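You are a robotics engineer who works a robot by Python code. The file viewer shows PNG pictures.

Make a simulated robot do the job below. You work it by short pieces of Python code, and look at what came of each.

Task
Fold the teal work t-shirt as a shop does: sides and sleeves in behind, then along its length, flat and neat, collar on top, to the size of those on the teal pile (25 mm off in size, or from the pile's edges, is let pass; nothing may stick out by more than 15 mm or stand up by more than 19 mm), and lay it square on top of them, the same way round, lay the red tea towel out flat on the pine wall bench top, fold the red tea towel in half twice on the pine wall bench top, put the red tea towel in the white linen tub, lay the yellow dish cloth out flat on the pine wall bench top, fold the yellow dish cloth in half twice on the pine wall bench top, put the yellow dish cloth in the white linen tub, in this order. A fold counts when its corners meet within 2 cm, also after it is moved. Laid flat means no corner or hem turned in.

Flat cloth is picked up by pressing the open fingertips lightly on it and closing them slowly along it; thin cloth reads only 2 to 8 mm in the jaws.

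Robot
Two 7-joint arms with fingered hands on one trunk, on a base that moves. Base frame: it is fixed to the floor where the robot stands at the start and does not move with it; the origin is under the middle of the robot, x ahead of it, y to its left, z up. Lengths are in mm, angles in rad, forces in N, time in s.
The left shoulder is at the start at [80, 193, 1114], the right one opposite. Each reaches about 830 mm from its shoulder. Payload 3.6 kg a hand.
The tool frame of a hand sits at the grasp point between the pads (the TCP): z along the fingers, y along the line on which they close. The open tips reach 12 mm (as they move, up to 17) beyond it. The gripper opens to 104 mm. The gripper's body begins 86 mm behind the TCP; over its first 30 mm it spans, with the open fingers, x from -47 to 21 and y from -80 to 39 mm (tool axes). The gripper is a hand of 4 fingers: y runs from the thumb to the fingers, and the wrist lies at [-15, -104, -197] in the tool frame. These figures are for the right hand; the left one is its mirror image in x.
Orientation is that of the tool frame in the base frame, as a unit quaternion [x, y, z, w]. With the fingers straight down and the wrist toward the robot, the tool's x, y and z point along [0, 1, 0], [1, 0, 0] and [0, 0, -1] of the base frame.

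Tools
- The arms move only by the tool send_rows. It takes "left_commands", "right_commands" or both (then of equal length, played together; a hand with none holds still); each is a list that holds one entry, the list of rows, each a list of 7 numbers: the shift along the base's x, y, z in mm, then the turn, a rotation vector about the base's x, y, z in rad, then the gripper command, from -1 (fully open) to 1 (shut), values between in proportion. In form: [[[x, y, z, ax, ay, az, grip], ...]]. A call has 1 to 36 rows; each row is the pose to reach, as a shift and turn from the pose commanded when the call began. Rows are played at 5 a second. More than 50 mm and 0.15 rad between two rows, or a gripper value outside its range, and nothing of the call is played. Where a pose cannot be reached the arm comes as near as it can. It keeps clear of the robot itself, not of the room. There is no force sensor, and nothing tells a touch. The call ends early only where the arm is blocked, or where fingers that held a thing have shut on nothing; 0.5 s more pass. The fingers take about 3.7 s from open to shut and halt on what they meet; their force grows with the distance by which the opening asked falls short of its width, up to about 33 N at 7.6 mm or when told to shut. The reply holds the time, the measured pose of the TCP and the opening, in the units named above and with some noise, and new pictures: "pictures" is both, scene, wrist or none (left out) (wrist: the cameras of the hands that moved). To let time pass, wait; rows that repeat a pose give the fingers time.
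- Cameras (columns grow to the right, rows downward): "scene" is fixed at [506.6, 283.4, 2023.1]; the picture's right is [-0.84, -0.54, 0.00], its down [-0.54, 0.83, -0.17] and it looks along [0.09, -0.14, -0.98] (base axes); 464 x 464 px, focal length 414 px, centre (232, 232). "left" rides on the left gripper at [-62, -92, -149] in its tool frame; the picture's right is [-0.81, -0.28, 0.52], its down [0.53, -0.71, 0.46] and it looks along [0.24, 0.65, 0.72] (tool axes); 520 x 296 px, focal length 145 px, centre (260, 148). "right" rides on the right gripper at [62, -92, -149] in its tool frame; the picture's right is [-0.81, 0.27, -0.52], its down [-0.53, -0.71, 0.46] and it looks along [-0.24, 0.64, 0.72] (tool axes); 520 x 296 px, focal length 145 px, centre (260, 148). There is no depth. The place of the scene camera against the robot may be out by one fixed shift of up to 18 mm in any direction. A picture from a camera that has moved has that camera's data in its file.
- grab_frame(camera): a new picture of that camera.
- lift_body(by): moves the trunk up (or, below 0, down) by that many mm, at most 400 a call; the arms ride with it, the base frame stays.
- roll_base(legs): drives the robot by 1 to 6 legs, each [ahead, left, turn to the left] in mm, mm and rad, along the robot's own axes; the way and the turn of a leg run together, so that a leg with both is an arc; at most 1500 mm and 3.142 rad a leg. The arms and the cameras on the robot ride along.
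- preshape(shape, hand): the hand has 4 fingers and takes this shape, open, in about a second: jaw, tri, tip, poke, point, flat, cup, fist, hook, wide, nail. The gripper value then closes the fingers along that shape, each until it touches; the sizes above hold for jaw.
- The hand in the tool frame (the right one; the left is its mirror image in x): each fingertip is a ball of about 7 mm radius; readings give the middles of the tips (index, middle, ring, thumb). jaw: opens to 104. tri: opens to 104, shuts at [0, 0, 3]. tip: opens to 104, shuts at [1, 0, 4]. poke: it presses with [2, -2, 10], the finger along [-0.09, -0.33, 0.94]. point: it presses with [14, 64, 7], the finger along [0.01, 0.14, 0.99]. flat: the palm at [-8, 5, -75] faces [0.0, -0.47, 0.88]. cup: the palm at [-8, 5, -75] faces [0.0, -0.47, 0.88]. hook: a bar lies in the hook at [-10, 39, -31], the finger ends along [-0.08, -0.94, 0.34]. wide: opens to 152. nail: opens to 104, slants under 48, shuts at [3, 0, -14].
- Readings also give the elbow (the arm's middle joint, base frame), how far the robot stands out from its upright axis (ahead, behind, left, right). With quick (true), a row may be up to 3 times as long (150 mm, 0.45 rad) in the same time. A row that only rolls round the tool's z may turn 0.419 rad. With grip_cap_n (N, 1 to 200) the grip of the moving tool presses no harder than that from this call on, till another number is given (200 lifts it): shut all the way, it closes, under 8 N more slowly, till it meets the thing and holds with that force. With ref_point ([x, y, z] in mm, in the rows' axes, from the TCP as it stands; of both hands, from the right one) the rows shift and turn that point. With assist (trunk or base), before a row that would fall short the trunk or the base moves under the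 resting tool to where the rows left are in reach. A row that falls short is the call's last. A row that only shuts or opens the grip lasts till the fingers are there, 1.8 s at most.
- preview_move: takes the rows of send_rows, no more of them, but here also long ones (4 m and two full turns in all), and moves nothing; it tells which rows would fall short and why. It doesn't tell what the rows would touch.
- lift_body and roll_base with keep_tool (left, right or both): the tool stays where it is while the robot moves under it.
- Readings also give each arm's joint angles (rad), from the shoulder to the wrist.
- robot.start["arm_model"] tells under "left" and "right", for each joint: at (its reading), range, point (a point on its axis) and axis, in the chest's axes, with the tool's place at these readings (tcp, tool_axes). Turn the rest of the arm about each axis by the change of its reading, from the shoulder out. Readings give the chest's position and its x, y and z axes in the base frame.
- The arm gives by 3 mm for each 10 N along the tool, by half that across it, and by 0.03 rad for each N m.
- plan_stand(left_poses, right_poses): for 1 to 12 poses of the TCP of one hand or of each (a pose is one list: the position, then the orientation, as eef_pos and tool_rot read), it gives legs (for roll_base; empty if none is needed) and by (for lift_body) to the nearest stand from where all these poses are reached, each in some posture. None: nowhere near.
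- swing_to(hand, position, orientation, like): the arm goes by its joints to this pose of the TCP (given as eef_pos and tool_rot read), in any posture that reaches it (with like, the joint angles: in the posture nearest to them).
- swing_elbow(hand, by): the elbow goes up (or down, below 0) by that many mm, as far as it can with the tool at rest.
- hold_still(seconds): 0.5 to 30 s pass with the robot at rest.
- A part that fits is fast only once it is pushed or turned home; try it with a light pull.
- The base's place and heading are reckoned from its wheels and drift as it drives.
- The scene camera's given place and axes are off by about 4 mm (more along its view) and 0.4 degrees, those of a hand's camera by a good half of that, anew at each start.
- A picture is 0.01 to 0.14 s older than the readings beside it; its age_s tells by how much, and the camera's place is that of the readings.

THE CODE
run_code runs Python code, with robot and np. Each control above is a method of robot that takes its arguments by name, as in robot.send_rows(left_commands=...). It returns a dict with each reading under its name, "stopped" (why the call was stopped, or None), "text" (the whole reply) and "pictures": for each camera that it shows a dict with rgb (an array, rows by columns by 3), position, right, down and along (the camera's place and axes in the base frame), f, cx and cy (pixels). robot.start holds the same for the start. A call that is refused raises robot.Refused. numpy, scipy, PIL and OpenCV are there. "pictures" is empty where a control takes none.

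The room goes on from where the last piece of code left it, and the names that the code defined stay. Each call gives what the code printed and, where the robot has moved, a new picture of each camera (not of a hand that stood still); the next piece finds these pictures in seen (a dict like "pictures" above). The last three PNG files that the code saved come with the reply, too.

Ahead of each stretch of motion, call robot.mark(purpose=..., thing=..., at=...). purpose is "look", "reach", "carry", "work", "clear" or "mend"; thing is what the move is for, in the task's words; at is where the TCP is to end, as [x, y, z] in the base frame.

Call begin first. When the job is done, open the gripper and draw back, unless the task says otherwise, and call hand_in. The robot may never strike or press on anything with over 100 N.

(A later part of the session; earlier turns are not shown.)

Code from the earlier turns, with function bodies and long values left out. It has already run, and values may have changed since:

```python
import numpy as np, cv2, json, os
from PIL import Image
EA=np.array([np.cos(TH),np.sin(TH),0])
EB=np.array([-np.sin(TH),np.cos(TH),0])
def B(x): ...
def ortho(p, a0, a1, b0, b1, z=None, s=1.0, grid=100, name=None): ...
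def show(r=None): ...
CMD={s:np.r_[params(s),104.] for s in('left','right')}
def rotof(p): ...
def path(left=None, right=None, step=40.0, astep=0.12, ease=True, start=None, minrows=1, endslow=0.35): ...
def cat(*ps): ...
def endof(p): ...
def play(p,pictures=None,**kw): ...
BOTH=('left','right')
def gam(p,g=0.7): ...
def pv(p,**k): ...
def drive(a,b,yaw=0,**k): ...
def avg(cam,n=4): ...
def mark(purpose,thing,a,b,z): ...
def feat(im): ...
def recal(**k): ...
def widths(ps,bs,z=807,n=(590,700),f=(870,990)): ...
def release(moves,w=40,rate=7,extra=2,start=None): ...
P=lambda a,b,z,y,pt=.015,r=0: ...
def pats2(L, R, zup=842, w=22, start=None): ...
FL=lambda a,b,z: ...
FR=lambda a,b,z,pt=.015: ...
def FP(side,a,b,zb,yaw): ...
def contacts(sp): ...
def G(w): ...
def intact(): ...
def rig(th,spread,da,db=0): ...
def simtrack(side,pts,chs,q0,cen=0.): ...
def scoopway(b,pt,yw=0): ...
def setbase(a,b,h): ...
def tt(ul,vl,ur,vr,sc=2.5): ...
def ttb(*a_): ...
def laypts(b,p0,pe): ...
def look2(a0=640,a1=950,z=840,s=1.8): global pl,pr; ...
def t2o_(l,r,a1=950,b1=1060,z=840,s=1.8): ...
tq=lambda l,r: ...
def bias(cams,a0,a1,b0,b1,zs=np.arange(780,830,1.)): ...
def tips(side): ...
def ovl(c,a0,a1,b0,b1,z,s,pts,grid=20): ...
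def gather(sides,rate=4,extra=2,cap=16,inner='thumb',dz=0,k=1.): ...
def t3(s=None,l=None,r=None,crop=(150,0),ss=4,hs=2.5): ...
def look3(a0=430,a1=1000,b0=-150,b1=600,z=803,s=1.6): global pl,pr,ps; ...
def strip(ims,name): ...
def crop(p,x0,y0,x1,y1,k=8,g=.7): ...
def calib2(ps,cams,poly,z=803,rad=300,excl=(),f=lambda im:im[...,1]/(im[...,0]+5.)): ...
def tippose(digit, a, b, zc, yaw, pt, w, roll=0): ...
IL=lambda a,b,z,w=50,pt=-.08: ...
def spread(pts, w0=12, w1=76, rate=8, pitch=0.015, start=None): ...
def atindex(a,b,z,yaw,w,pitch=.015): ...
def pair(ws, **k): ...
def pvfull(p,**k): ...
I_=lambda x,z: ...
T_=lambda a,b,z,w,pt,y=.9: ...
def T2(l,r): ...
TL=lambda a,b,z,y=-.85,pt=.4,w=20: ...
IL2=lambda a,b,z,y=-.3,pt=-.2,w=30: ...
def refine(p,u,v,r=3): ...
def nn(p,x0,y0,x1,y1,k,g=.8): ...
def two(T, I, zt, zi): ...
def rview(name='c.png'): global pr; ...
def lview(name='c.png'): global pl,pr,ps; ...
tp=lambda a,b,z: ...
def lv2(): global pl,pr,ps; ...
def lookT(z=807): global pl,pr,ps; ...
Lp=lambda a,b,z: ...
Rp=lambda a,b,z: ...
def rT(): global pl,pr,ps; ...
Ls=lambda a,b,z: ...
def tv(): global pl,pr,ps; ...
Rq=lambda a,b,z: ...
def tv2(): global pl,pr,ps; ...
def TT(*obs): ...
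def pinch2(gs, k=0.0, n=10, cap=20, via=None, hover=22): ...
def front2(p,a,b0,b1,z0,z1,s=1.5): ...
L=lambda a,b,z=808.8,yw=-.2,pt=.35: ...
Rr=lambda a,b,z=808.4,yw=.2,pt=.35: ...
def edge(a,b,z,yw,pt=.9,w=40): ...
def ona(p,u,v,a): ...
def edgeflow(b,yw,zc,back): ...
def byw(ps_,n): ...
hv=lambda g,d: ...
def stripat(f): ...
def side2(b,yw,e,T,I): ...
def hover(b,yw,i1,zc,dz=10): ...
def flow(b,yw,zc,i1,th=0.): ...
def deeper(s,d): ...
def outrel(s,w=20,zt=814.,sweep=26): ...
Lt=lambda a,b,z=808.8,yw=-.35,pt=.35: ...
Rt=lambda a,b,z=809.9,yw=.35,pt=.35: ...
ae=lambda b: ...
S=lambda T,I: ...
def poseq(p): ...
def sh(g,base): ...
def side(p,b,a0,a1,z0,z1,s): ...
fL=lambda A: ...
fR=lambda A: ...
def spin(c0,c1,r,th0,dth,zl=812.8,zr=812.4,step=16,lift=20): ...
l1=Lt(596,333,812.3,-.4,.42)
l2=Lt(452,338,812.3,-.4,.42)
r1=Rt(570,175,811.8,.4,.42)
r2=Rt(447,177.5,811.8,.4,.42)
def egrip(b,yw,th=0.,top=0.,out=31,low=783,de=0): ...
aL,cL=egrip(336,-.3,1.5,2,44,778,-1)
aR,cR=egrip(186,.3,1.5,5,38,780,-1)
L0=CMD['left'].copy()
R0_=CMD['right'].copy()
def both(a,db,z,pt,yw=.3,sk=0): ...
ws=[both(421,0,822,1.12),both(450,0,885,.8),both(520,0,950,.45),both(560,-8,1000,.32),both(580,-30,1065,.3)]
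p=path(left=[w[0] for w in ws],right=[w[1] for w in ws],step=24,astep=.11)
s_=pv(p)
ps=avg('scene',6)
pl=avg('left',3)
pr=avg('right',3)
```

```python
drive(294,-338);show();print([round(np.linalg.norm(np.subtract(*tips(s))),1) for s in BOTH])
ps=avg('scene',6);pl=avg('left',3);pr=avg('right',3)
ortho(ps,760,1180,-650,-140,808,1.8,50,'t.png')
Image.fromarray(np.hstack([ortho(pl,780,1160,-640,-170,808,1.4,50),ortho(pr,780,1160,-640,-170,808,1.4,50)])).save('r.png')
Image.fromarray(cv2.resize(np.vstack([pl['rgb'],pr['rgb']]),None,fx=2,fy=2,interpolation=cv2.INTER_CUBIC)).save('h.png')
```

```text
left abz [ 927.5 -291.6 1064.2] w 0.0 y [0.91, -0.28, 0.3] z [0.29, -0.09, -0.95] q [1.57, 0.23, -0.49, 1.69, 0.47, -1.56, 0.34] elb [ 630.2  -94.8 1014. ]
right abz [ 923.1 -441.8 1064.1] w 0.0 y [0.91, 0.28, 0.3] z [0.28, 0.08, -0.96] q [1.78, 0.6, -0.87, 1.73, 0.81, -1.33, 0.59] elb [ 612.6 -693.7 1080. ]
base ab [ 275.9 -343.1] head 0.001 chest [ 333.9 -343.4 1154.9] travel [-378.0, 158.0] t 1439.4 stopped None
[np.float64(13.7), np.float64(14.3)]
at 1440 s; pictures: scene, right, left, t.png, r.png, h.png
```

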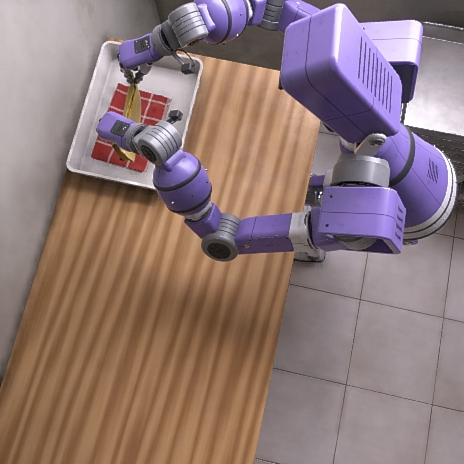

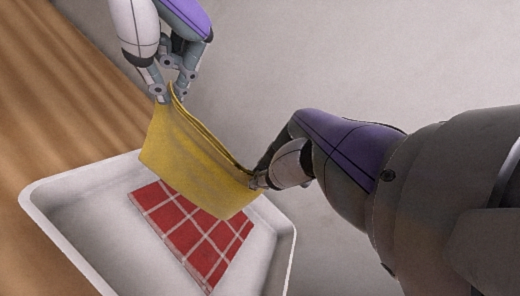

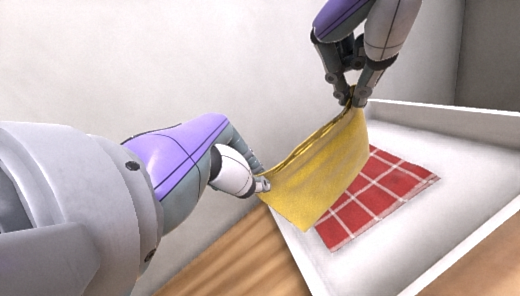

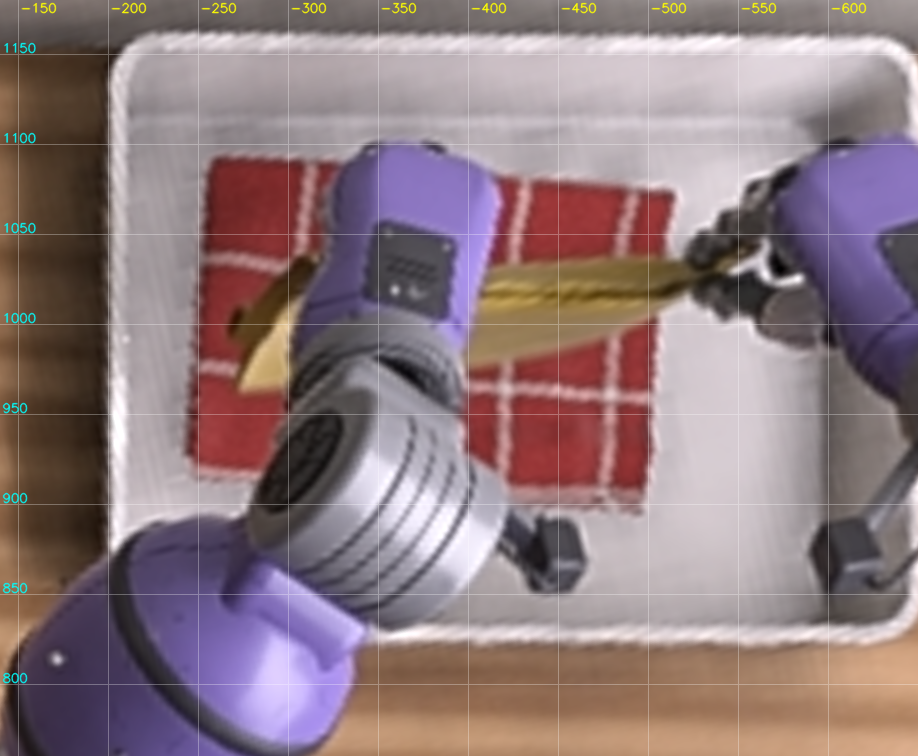

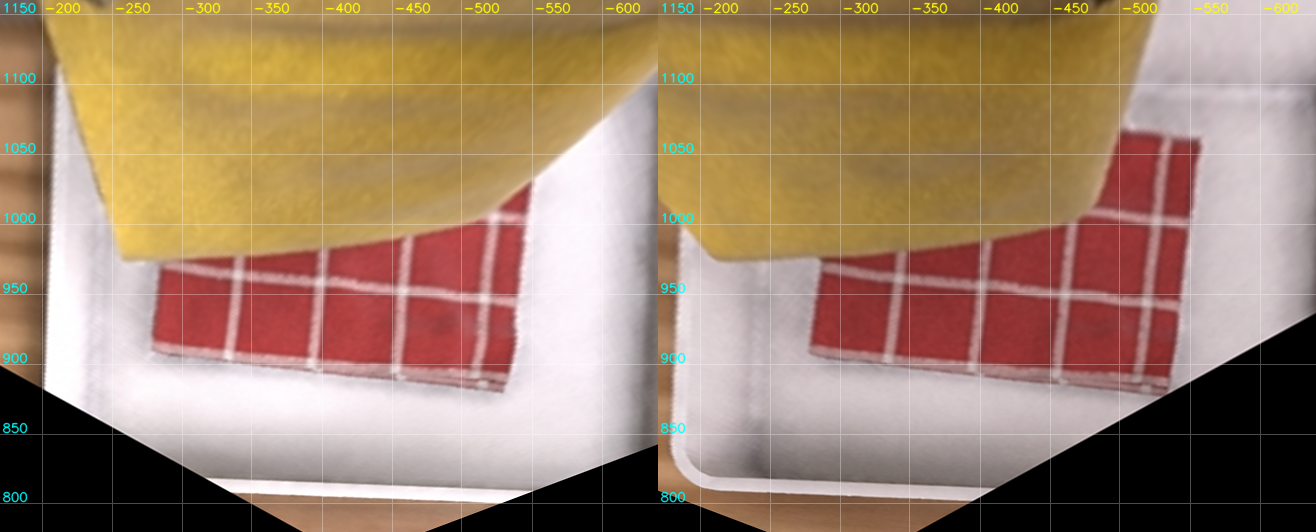

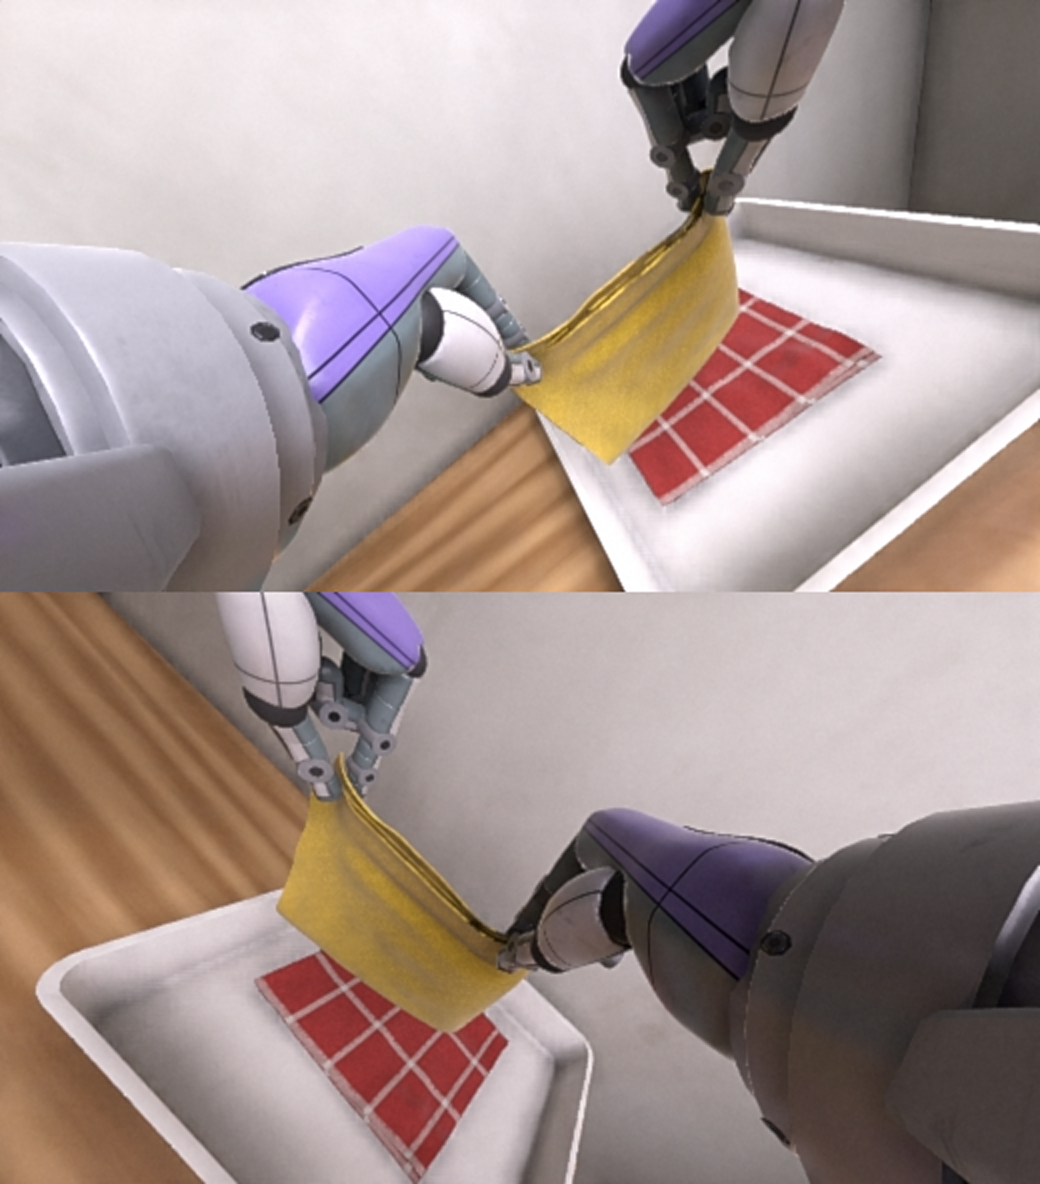

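```python
def bt(a,b,z,pt,sk,yw=.3):
    r=-sk/75.;hb=np.sqrt(75.1**2-sk**2)
    return (a+sk,b+hb,z,-yw+r,pt,0,0),(a-sk,b-hb,z,yw+r,pt,0,0)
for A in (1050,1042,1034,1026):
    ws=[bt(990,-395,1040,.38,4),bt(A,-418,985,.48,6),bt(A-4,-419,960,.5,6),bt(A-30,-417,938,.5,6),bt(A-66,-413,895,.52,6),bt(946,-409,852,.52,6),bt(930,-407,829,.5,6)]
    p=path(left=[w[0] for w in ws],right=[w[1] for w in ws],step=20,astep=.1,endslow=.3)
    s_=pv(p);print(A,s_)
    if 'every row' in s_: break
if 'every row' in s_: play(p)
show();print(tips('left'),tips('right'))
ps=avg('scene',6);pl=avg('left',3);pr=avg('right',3)
ortho(ps,760,1180,-650,-140,812,1.8,50,'t.png')
Image.fromarray(np.hstack([ortho(pl,850,1130,-580,-250,814,1.9,50),ortho(pr,850,1130,-580,-250,814,1.9,50)])).save('r.png')
Image.fromarray(cv2.resize(np.vstack([pl['rgb'],pr['rgb']]),None,fx=2,fy=2,interpolation=cv2.INTER_CUBIC)).save('h.png')
```

```text
1050 21 rows: every row is in reach
left abz [ 935.1 -332.1  829.9] w 0.0 y [0.81, -0.32, 0.48] z [0.45, -0.18, -0.88] q [1.08, 0.26, -0.65, 1.55, 0.17, -0.75, 0.39] elb [532.6 -88.9 897. ]
right abz [ 923.4 -481.5  829.8] w 0.0 y [0.86, 0.19, 0.48] z [0.47, 0.1, -0.88] q [1.1, 0.64, -0.79, 1.7, 0.15, -0.72, 0.78] elb [ 511.1 -706.5  938. ]
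base ab [ 275.7 -342.8] head 0.001 chest [ 332.9 -342.9 1154.8] travel [-378.0, 158.0] t 1444.4 stopped None
[[941.1, -334.9, 828.1], [929.7, -330.5, 821.9]] [[930.7, -477.5, 828.1], [919.3, -482.3, 821.2]]
at 1444 s; pictures: scene, right, left, t.png, r.png, h.png
```

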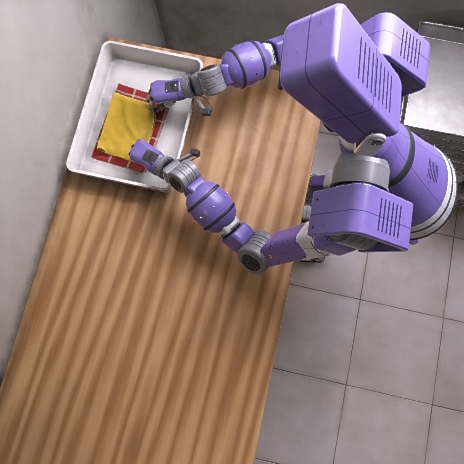

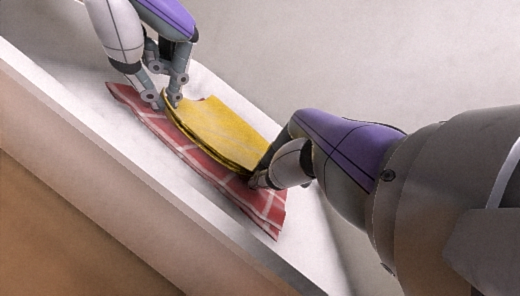

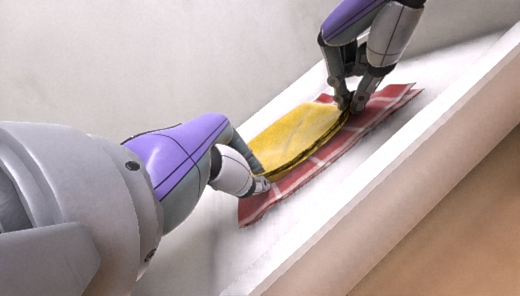

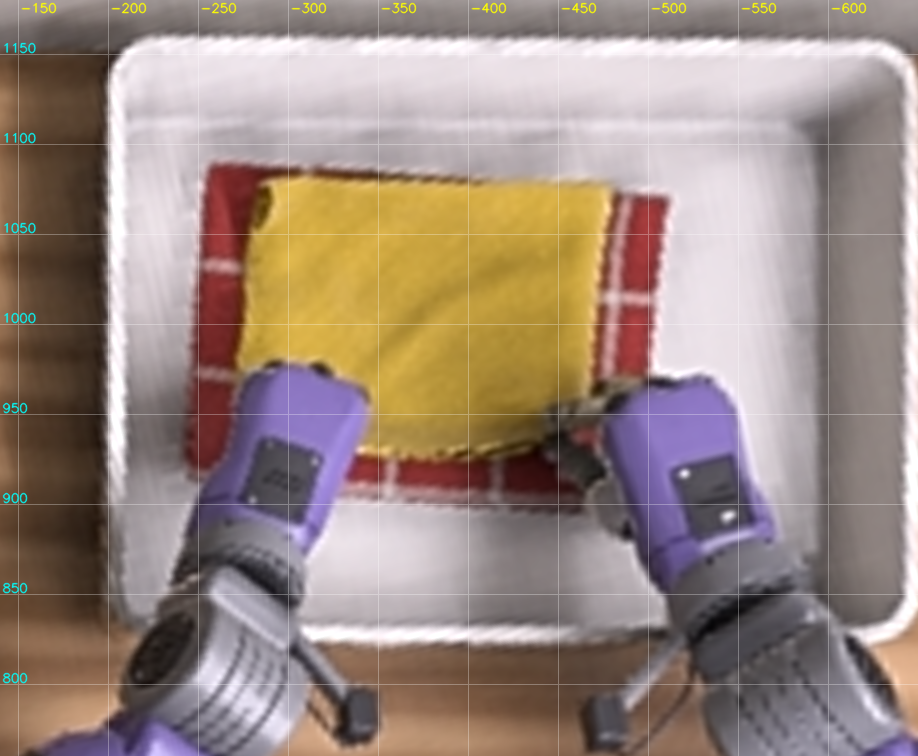

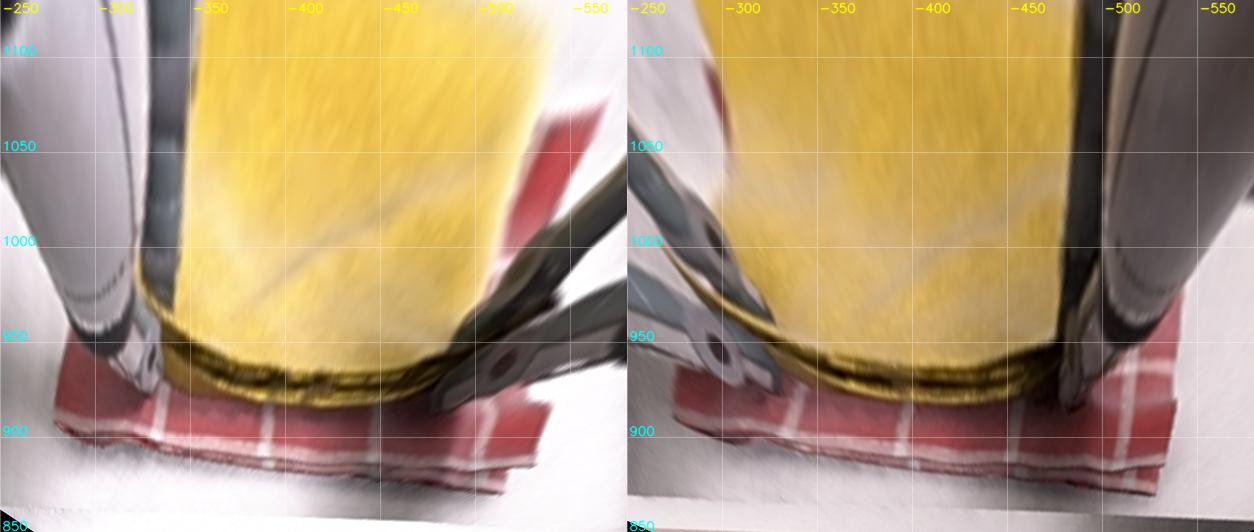

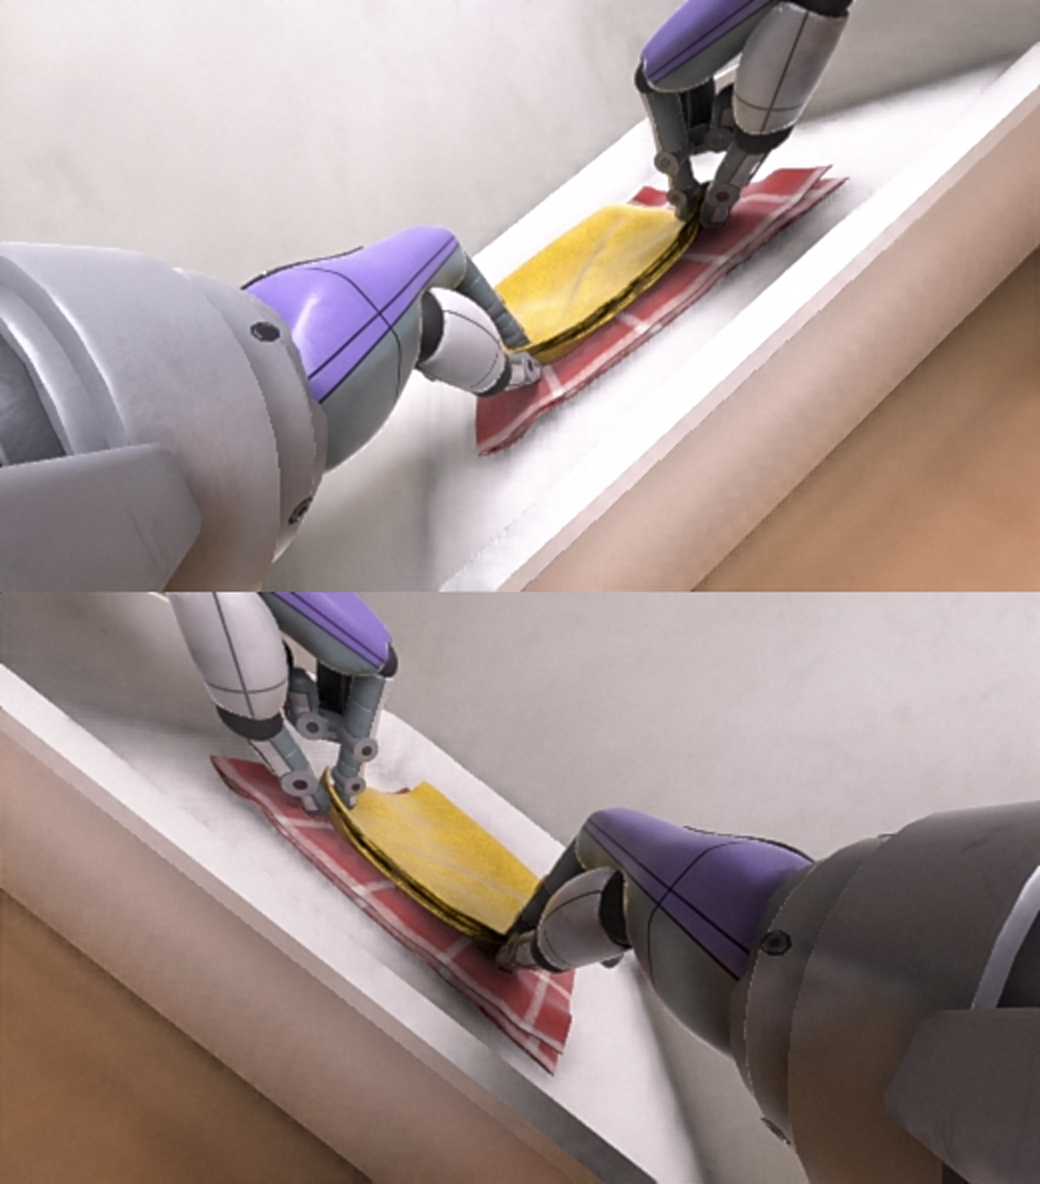

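```python
mark('clear','yellow dish cloth',900,-310,930)
def slide(s):
    T=np.array(tips(s)[1]);c=CMD[s];rows=[]
    for da,z,w,pt in ((1,822.3,6,.5),(0,822.3,12,.5),(-2,822.5,18,.49),(-6,822.5,23,.47),(-12,822.5,24,.44),(-19,822.8,24,.41),(-26,823,24,.38),(-31,824,24,.36),(-33,830,24,.35),(-33,845,24,.35)):
        rows.append(tippose('thumb',T[0]+da,T[1]-da*.11,z,c[3],pt,w))
    return np.array(rows)
p={s:slide(s) for s in BOTH}
p=cat(p,path(left=[(925,-305,905,-.38,.3,0,24)],right=[(912,-505,905,.25,.3,0,24)],step=24,start=endof(p)))
s_=pv(p);print(s_)
if 'every row' in s_: play(p)
show()
ps=avg('scene',8);pl=avg('left',5);pr=avg('right',5)
ortho(ps,850,1130,-560,-210,814,2.8,50,'t.png')
Image.fromarray(np.hstack([ortho(pl,850,1130,-580,-250,814,1.9,50),ortho(pr,850,1130,-580,-250,814,1.9,50)])).save('r.png')
Image.fromarray(cv2.resize(np.vstack([pl['rgb'],pr['rgb']]),None,fx=2,fy=2,interpolation=cv2.INTER_CUBIC)).save('h.png')
```

```text
15 rows: every row is in reach
left abz [ 924.2 -304.3  905.4] w 24.4 y [0.89, -0.35, 0.3] z [0.28, -0.11, -0.95] q [1.26, 0.3, -0.61, 1.67, 0.41, -1.19, 0.32] elb [573.7 -73.8 938. ]
right abz [ 911.2 -504.4  905.3] w 23.9 y [0.92, 0.24, 0.3] z [0.29, 0.07, -0.96] q [1.35, 0.75, -0.81, 1.79, 0.61, -1.03, 0.58] elb [ 541.1 -733.9  996. ]
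base ab [ 275.7 -342.8] head 0.001 chest [ 333.  -342.8 1154.8] travel [-378.0, 158.0] t 1447.9 stopped None
at 1448 s; pictures: scene, right, left, t.png, r.png, h.png
```

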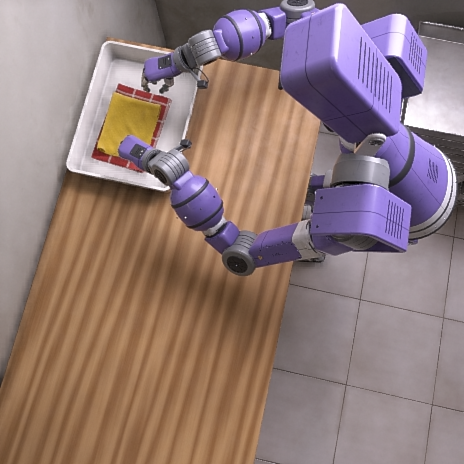

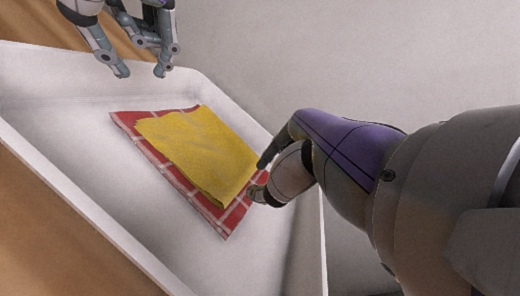

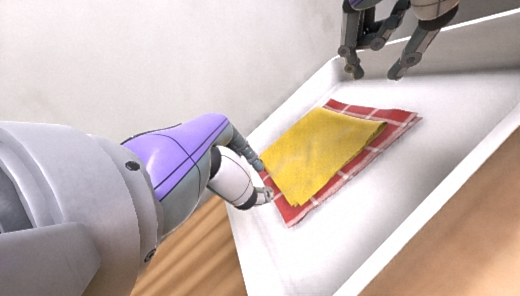

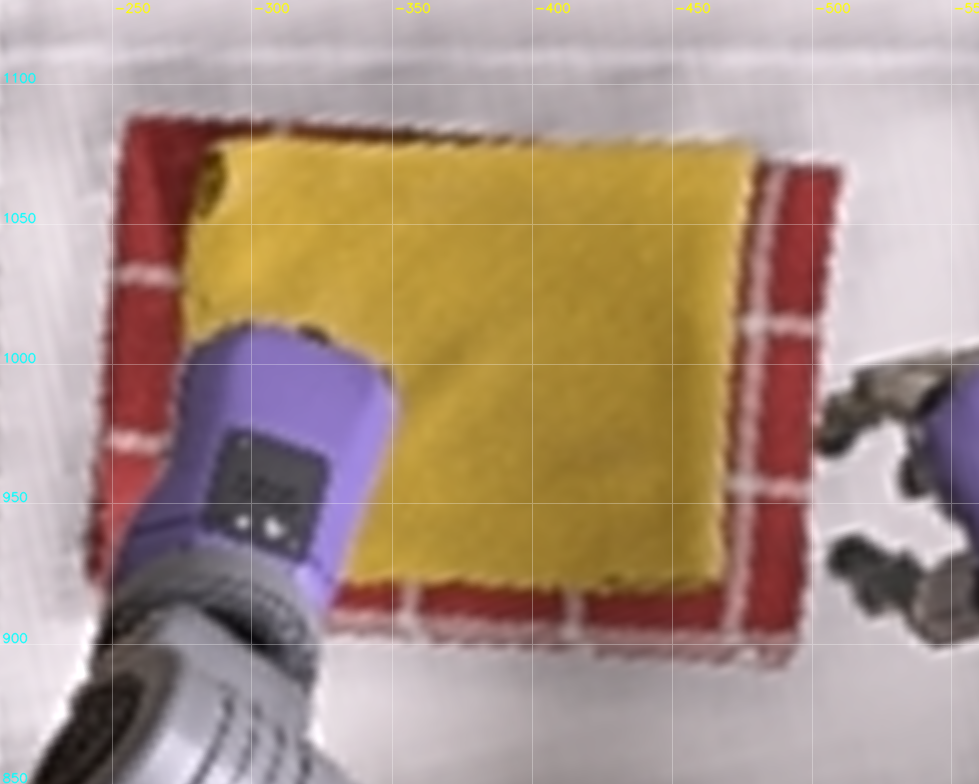

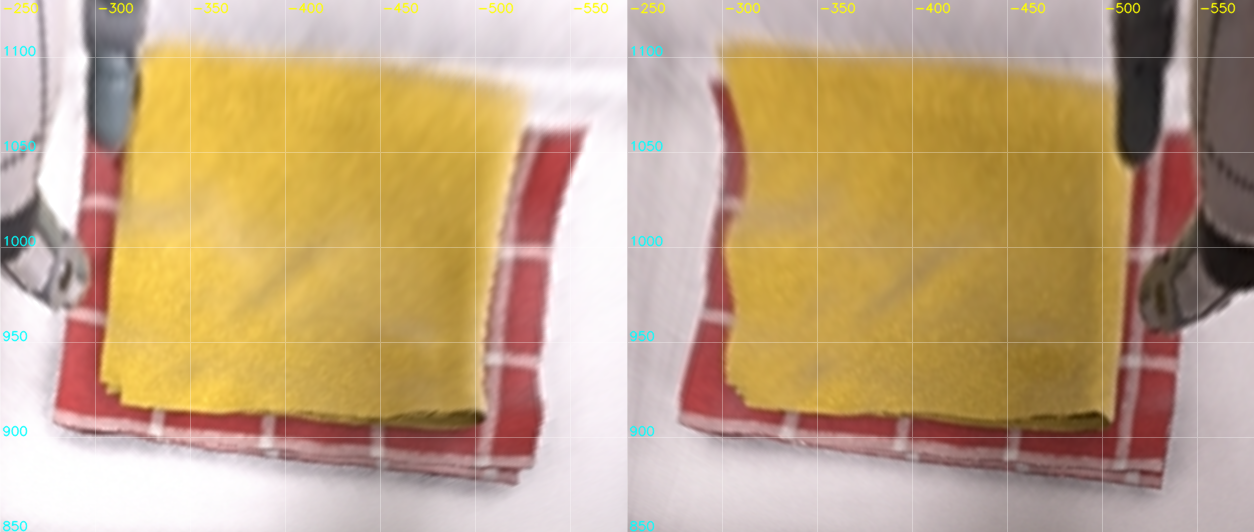

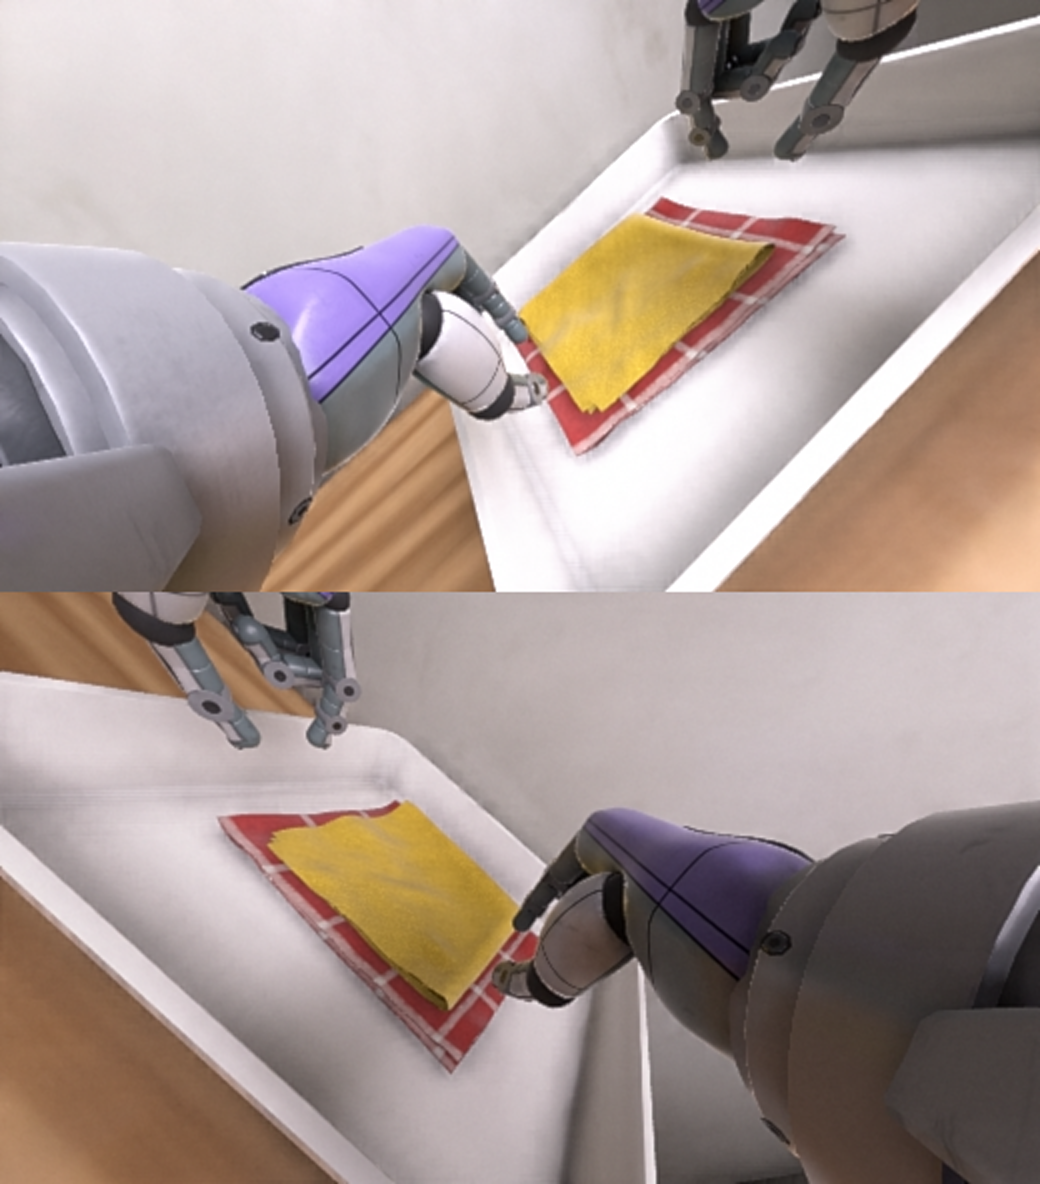

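```python
pl=avg('left',10);pr=avg('right',10);ps=avg('scene',12)
strip([nn(pl,278,188,314,224,16,1),nn(pr,124,106,160,142,16,1)],'a.png')
strip([nn(pl,394,100,430,136,16,1),nn(pr,208,212,244,248,16,1)],'b.png')
Image.fromarray(np.hstack([ortho(ps,1020,1110,-330,-240,822,6.5,0),ortho(ps,870,960,-530,-440,809,6.5,0)])).save('c.png')
```

```text
at 1448 s; pictures: a.png, b.png, c.png
```

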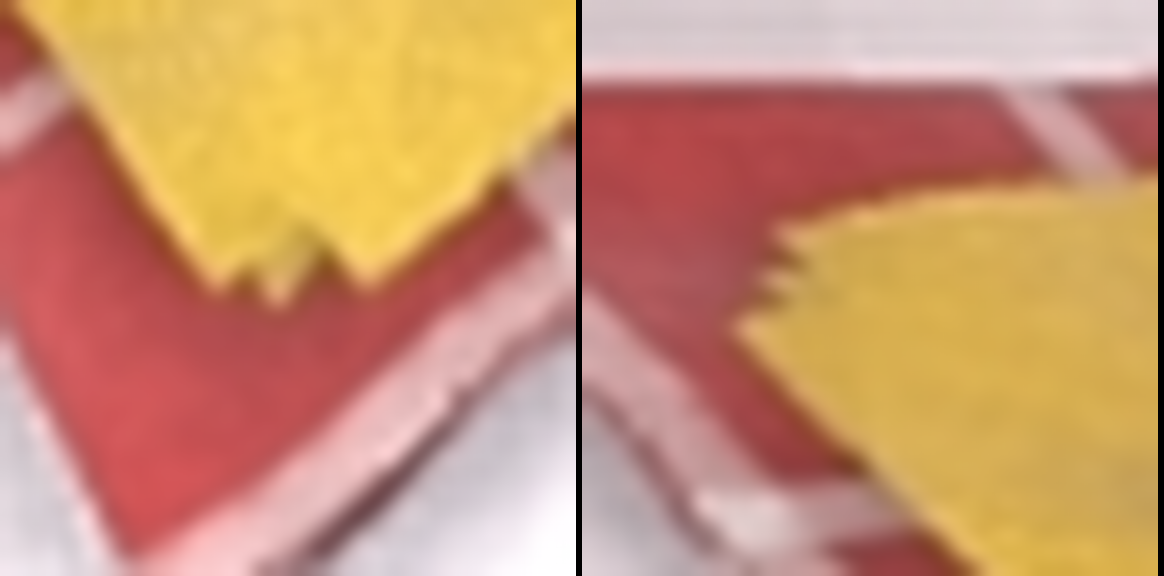

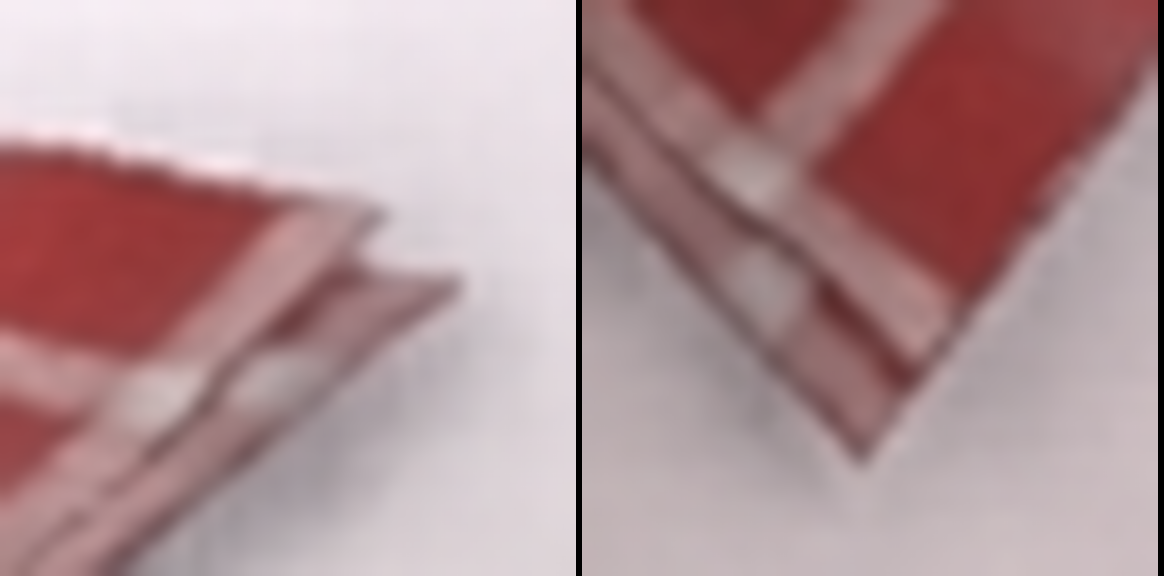

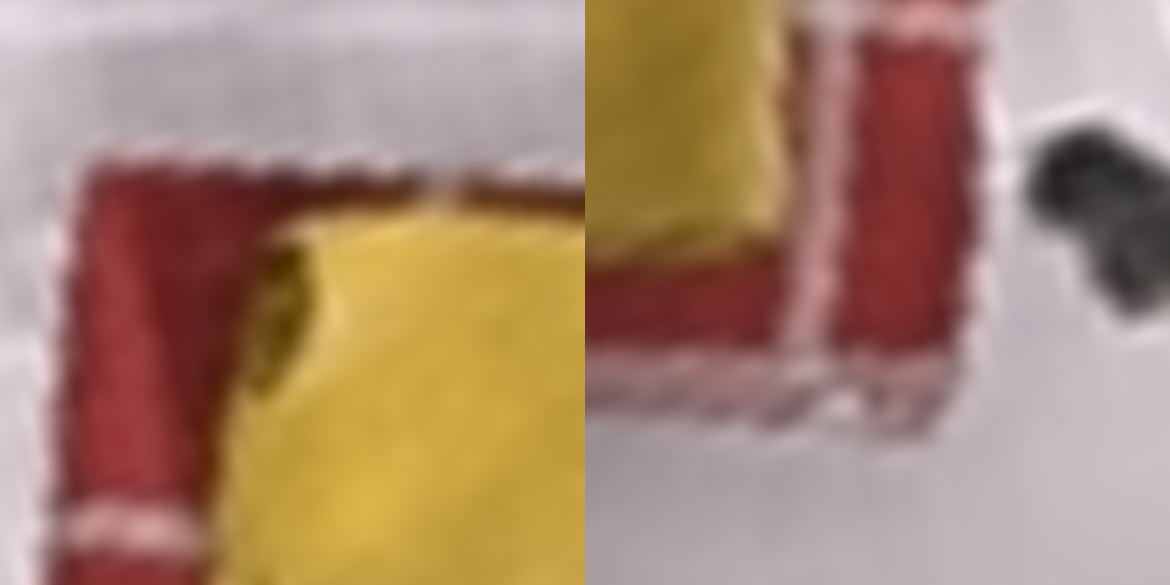

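```python
A_=TT((pl,301.1,206.3),(pr,133.6,126.5));B_=TT((pl,291.6,206.6),(pr,136,120.8));C_=TT((pl,295.3,207.3),(pr,135.2,123.5))
print(A_,B_,C_,np.linalg.norm(np.subtract(A_[0],B_[0])))
D_=TT((pl,418.3,113.3),(pr,229.3,235));E_=TT((pl,423.1,117.8),(pr,225.5,241.2));print(D_,E_,np.linalg.norm(np.subtract(D_[0],E_[0])))
mark('look','yellow dish cloth',1030,-175,915)
p=path(left=[(960,-250,920,-.42,.38,0,30),(1030,-175,915,-.5,.55,0,40)],right=[(890,-510,950,.25,.3,0,30),(830,-520,990,.25,.3,0,40)],step=34)
s_=pv(p);print(s_)
if 'every row' in s_: play(p)
show()
ps=avg('scene',10);pl=avg('left',10)
print(B(pl['position']))
ortho(ps,850,1130,-560,-210,816,2.8,50,'t.png')
Image.fromarray(np.vstack([side(pl,lambda A:-303-(A-930)*.11,880,1120,790,870,4.5),cv2.resize(pl['rgb'][70:250,250:490],None,fx=4.5,fy=4.5,interpolation=cv2.INTER_CUBIC)])).save('a.png')
```

```text
([915.9, -313.5, 814.9], array([0.2, 0.2])) ([928.3, -302.3, 813.4], array([0.5, 0.5])) ([924.3, -305.8, 811.5], array([0.2, 0.2])) 16.776471619503287
([884.0, -532.5, 811.3], array([0.5, 0.5])) ([879.6, -534.5, 801.3], array([0.7, 0.7])) 11.106754701531848
7 rows: every row is in reach
left abz [1028.7 -175.8  915.9] w 39.8 y [0.75, -0.41, 0.52] z [0.46, -0.25, -0.86] q [1.38, 0.45, -0.48, 1.15, 1.08, -0.7, -0.43] elb [585.6 -28.3 978. ]
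right abz [ 828.4 -519.6  990.3] w 39.5 y [0.93, 0.24, 0.3] z [0.29, 0.07, -0.96] q [1.39, 0.96, -0.7, 2.17, 0.76, -1.26, 0.71] elb [ 511.3 -780.9 1036. ]
base ab [ 275.7 -342.8] head 0.001 chest [ 332.9 -342.9 1154.8] travel [-378.0, 158.0] t 1450.4 stopped None
[ 861.1 -156.1  994.9]
at 1450 s; pictures: scene, right, left, t.png, a.png
```

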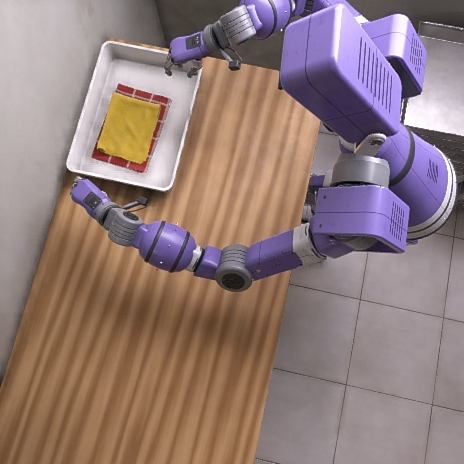

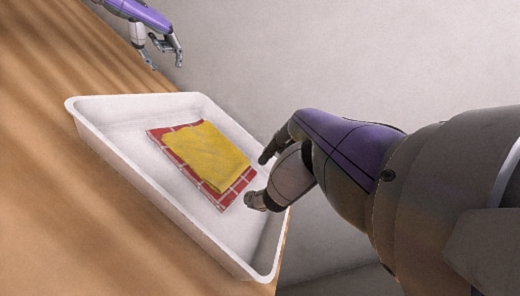

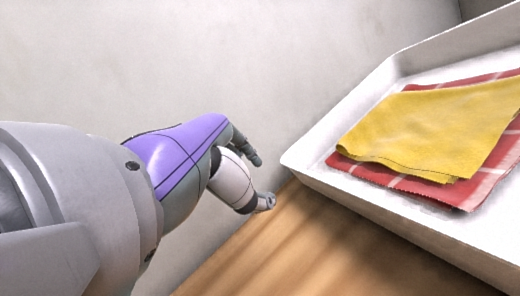

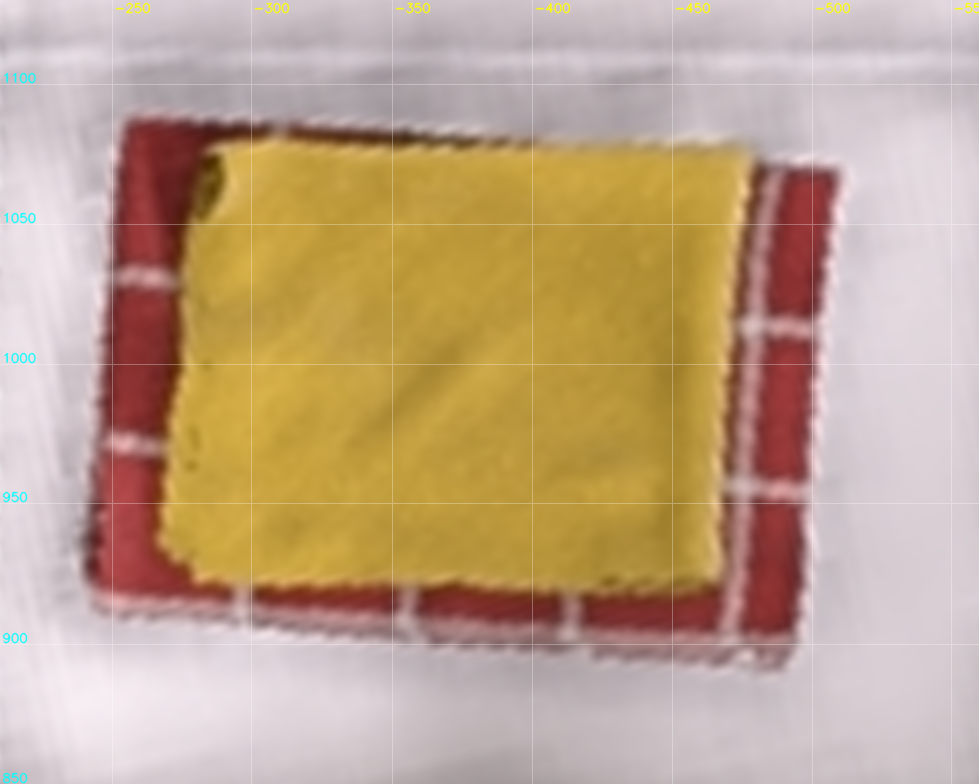

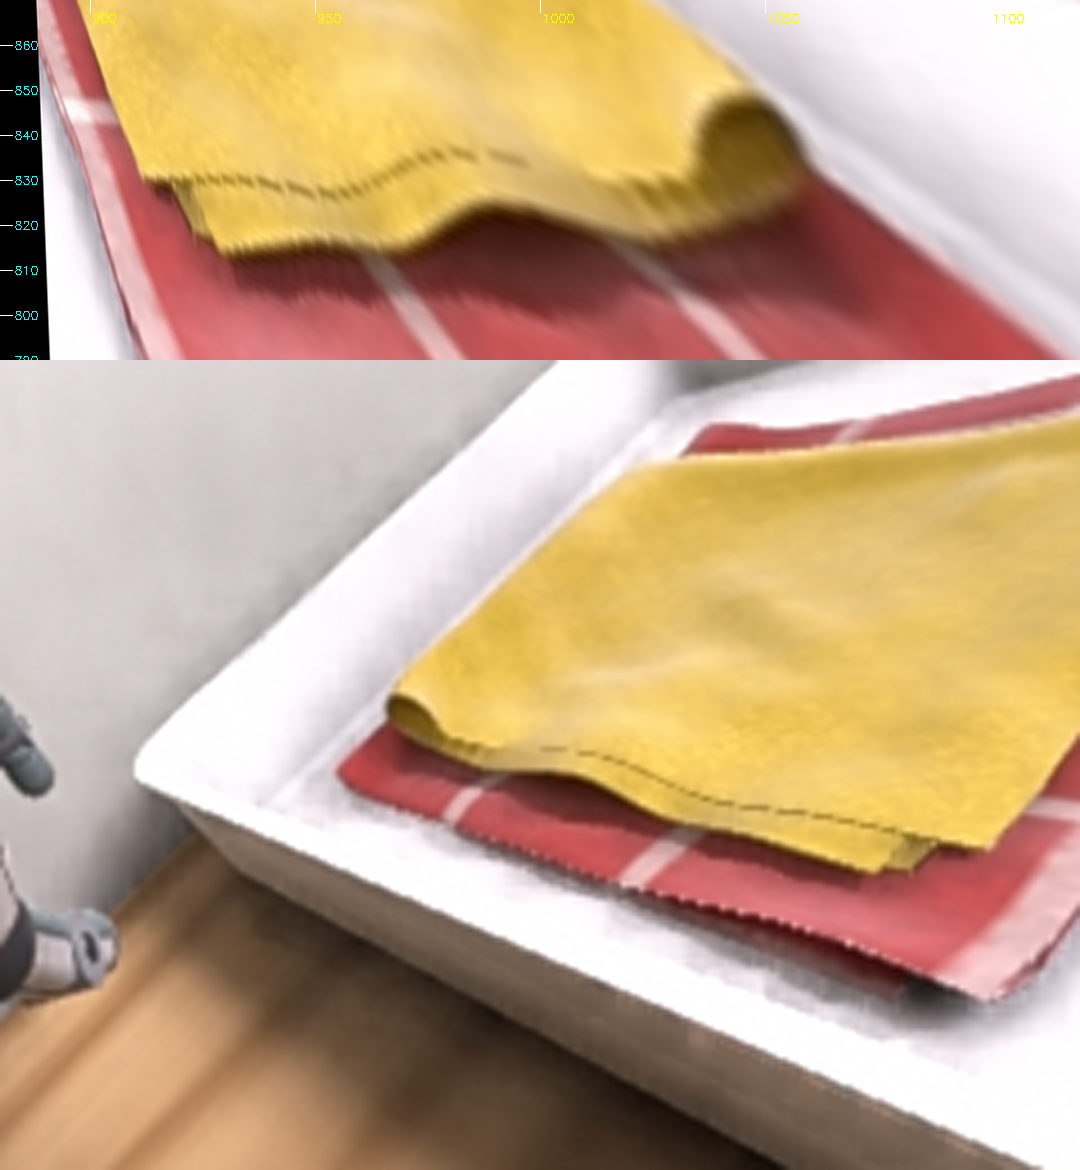

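```python
def campos(s,g):
    g=np.array(g,float);off=rotof(g).apply([-62 if s=='left' else 62,-92,-149]);return g[:3]+[off@EA,off@EB,off[2]]
for g in ((1060,-190,905,-.75,.75,0,40),(1050,-215,905,-.9,.8,0,40),(1040,-230,910,-1.05,.85,0,40)):
    print(g,campos('left',g).round(),pv(path(left=[g])))
```

```text
(1060, -190, 905, -0.75, 0.75, 0, 40) [ 894. -120.  951.] 5 rows: every row is in reach
(1050, -215, 905, -0.9, 0.8, 0, 40) [ 895. -120.  943.] 6 rows: left hand would fall short: row 6 (row 6: the arm is stretched; short by 5.0 mm and 0.052 rad; the last pose is in reach with the trunk moved by -50.0 mm; with assist the robot looks for a place from which the rows are in reach)
(1040, -230, 910, -1.05, 0.85, 0, 40) [ 900. -111.  939.] 7 rows: left hand would fall short: row 6, 7 (row 6: the arm is stretched; short by 7.0 mm and 0.087 rad; the last pose is in reach with the trunk moved by -100.0 mm; with assist the robot looks for a place from which the rows are in reac
at 1450 s; pictures: scene
```

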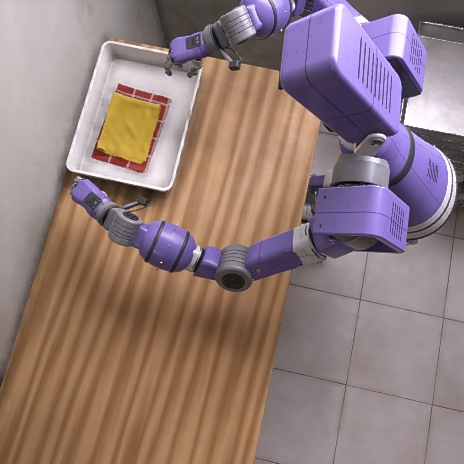

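```python
mark('look','yellow dish cloth',1052,-186,908)
p=path(left=[(1052,-186,908,-.74,.75,0,40)]);s_=pv(p);print(s_)
if 'every row' in s_: play(p)
pl=avg('left',14);print(B(pl['position']))
q=gam(pl,.7)
Image.fromarray(np.vstack([side(q,lambda A:-303-(A-930)*.11,880,1120,790,870,4.5),cv2.resize(q['rgb'][90:210,270:450],None,fx=6,fy=6,interpolation=cv2.INTER_LANCZOS4)])).save('a.png')
```

```text
5 rows: every row is in reach
[ 883.6 -118.4  954.4]
at 1452 s; pictures: scene, left, a.png
```

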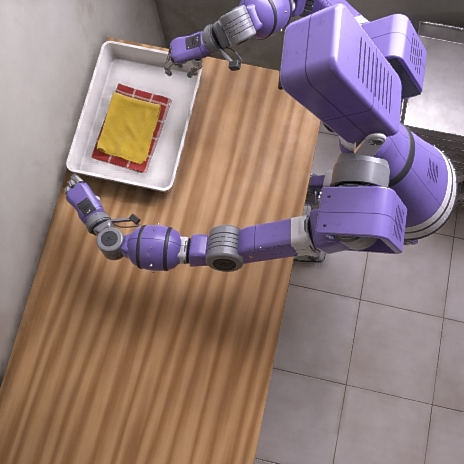

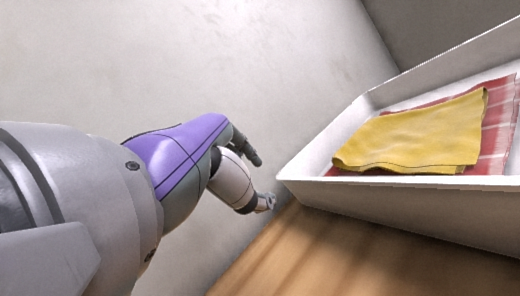

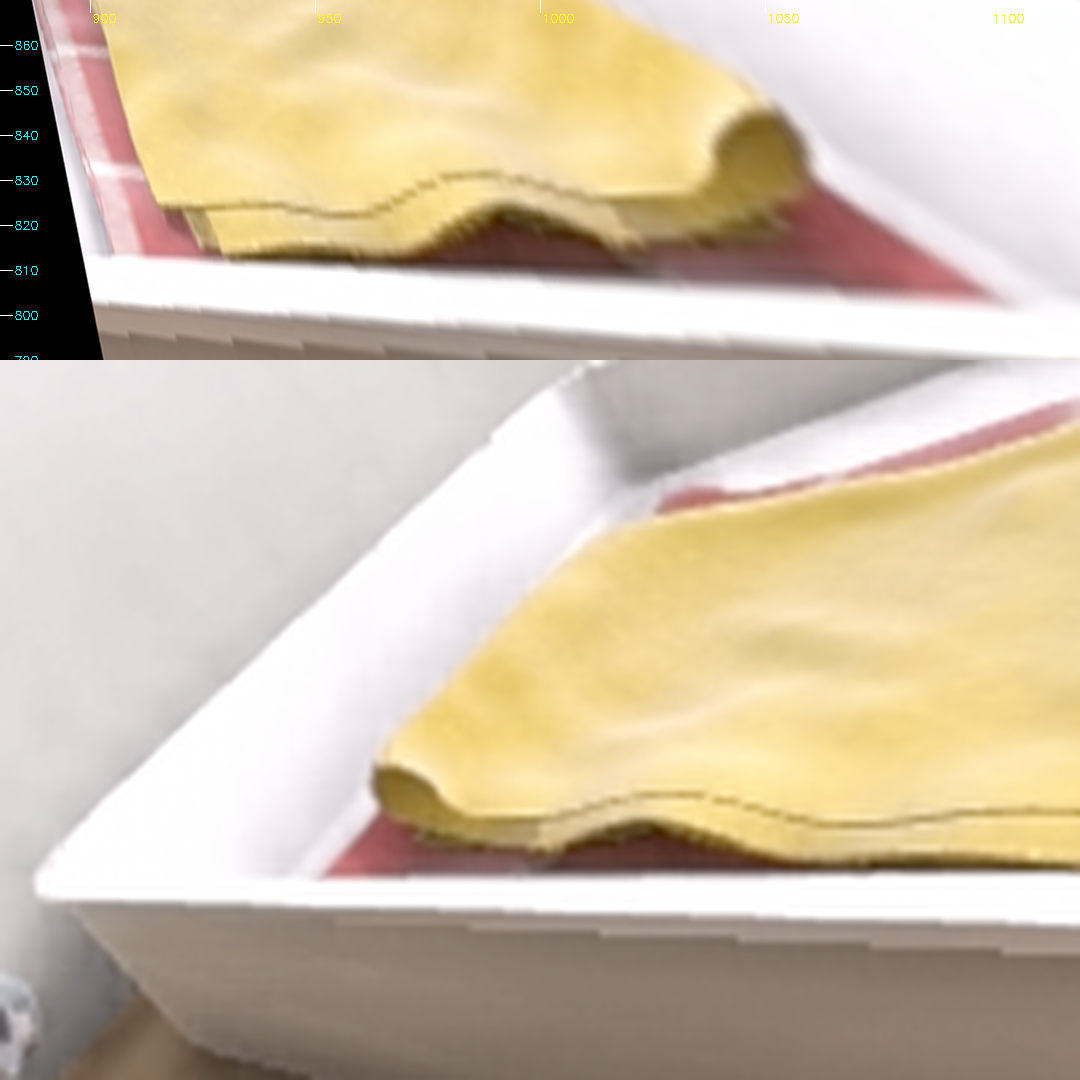

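```python
mark('clear','white linen tub',760,-130,1020)
p=path(left=[(985,-160,960,-.55,.55,0,60),(760,-130,1020,-.3,.4,0,104)],right=[(800,-525,1005,.25,.33,0,60),(745,-535,1020,.25,.38,0,104)],step=28)
s_=pv(p);print(s_)
if 'every row' in s_: play(p)
show()
ps=avg('scene',10)
ortho(ps,760,1180,-650,-140,812,1.8,50,'t.png')
```

```text
14 rows: every row is in reach
left abz [ 759.  -129.4 1020.5] w 100.1 y [0.88, -0.27, 0.39] z [0.37, -0.12, -0.92] q [0.9, 1.11, -0.12, 2.44, 0.89, -1.21, 0.61] elb [ 430.  128. 1024.]
right abz [ 746.1 -534.3 1020.1] w 104.0 y [0.9, 0.23, 0.37] z [0.35, 0.09, -0.93] q [1.26, 1.25, -0.56, 2.51, 0.81, -1.2, 0.91] elb [ 442.4 -827.1 1079. ]
base ab [ 275.7 -342.8] head 0.001 chest [ 332.9 -342.9 1155.3] travel [-378.0, 158.0] t 1455.8 stopped None
at 1456 s; pictures: scene, right, left, t.png
```

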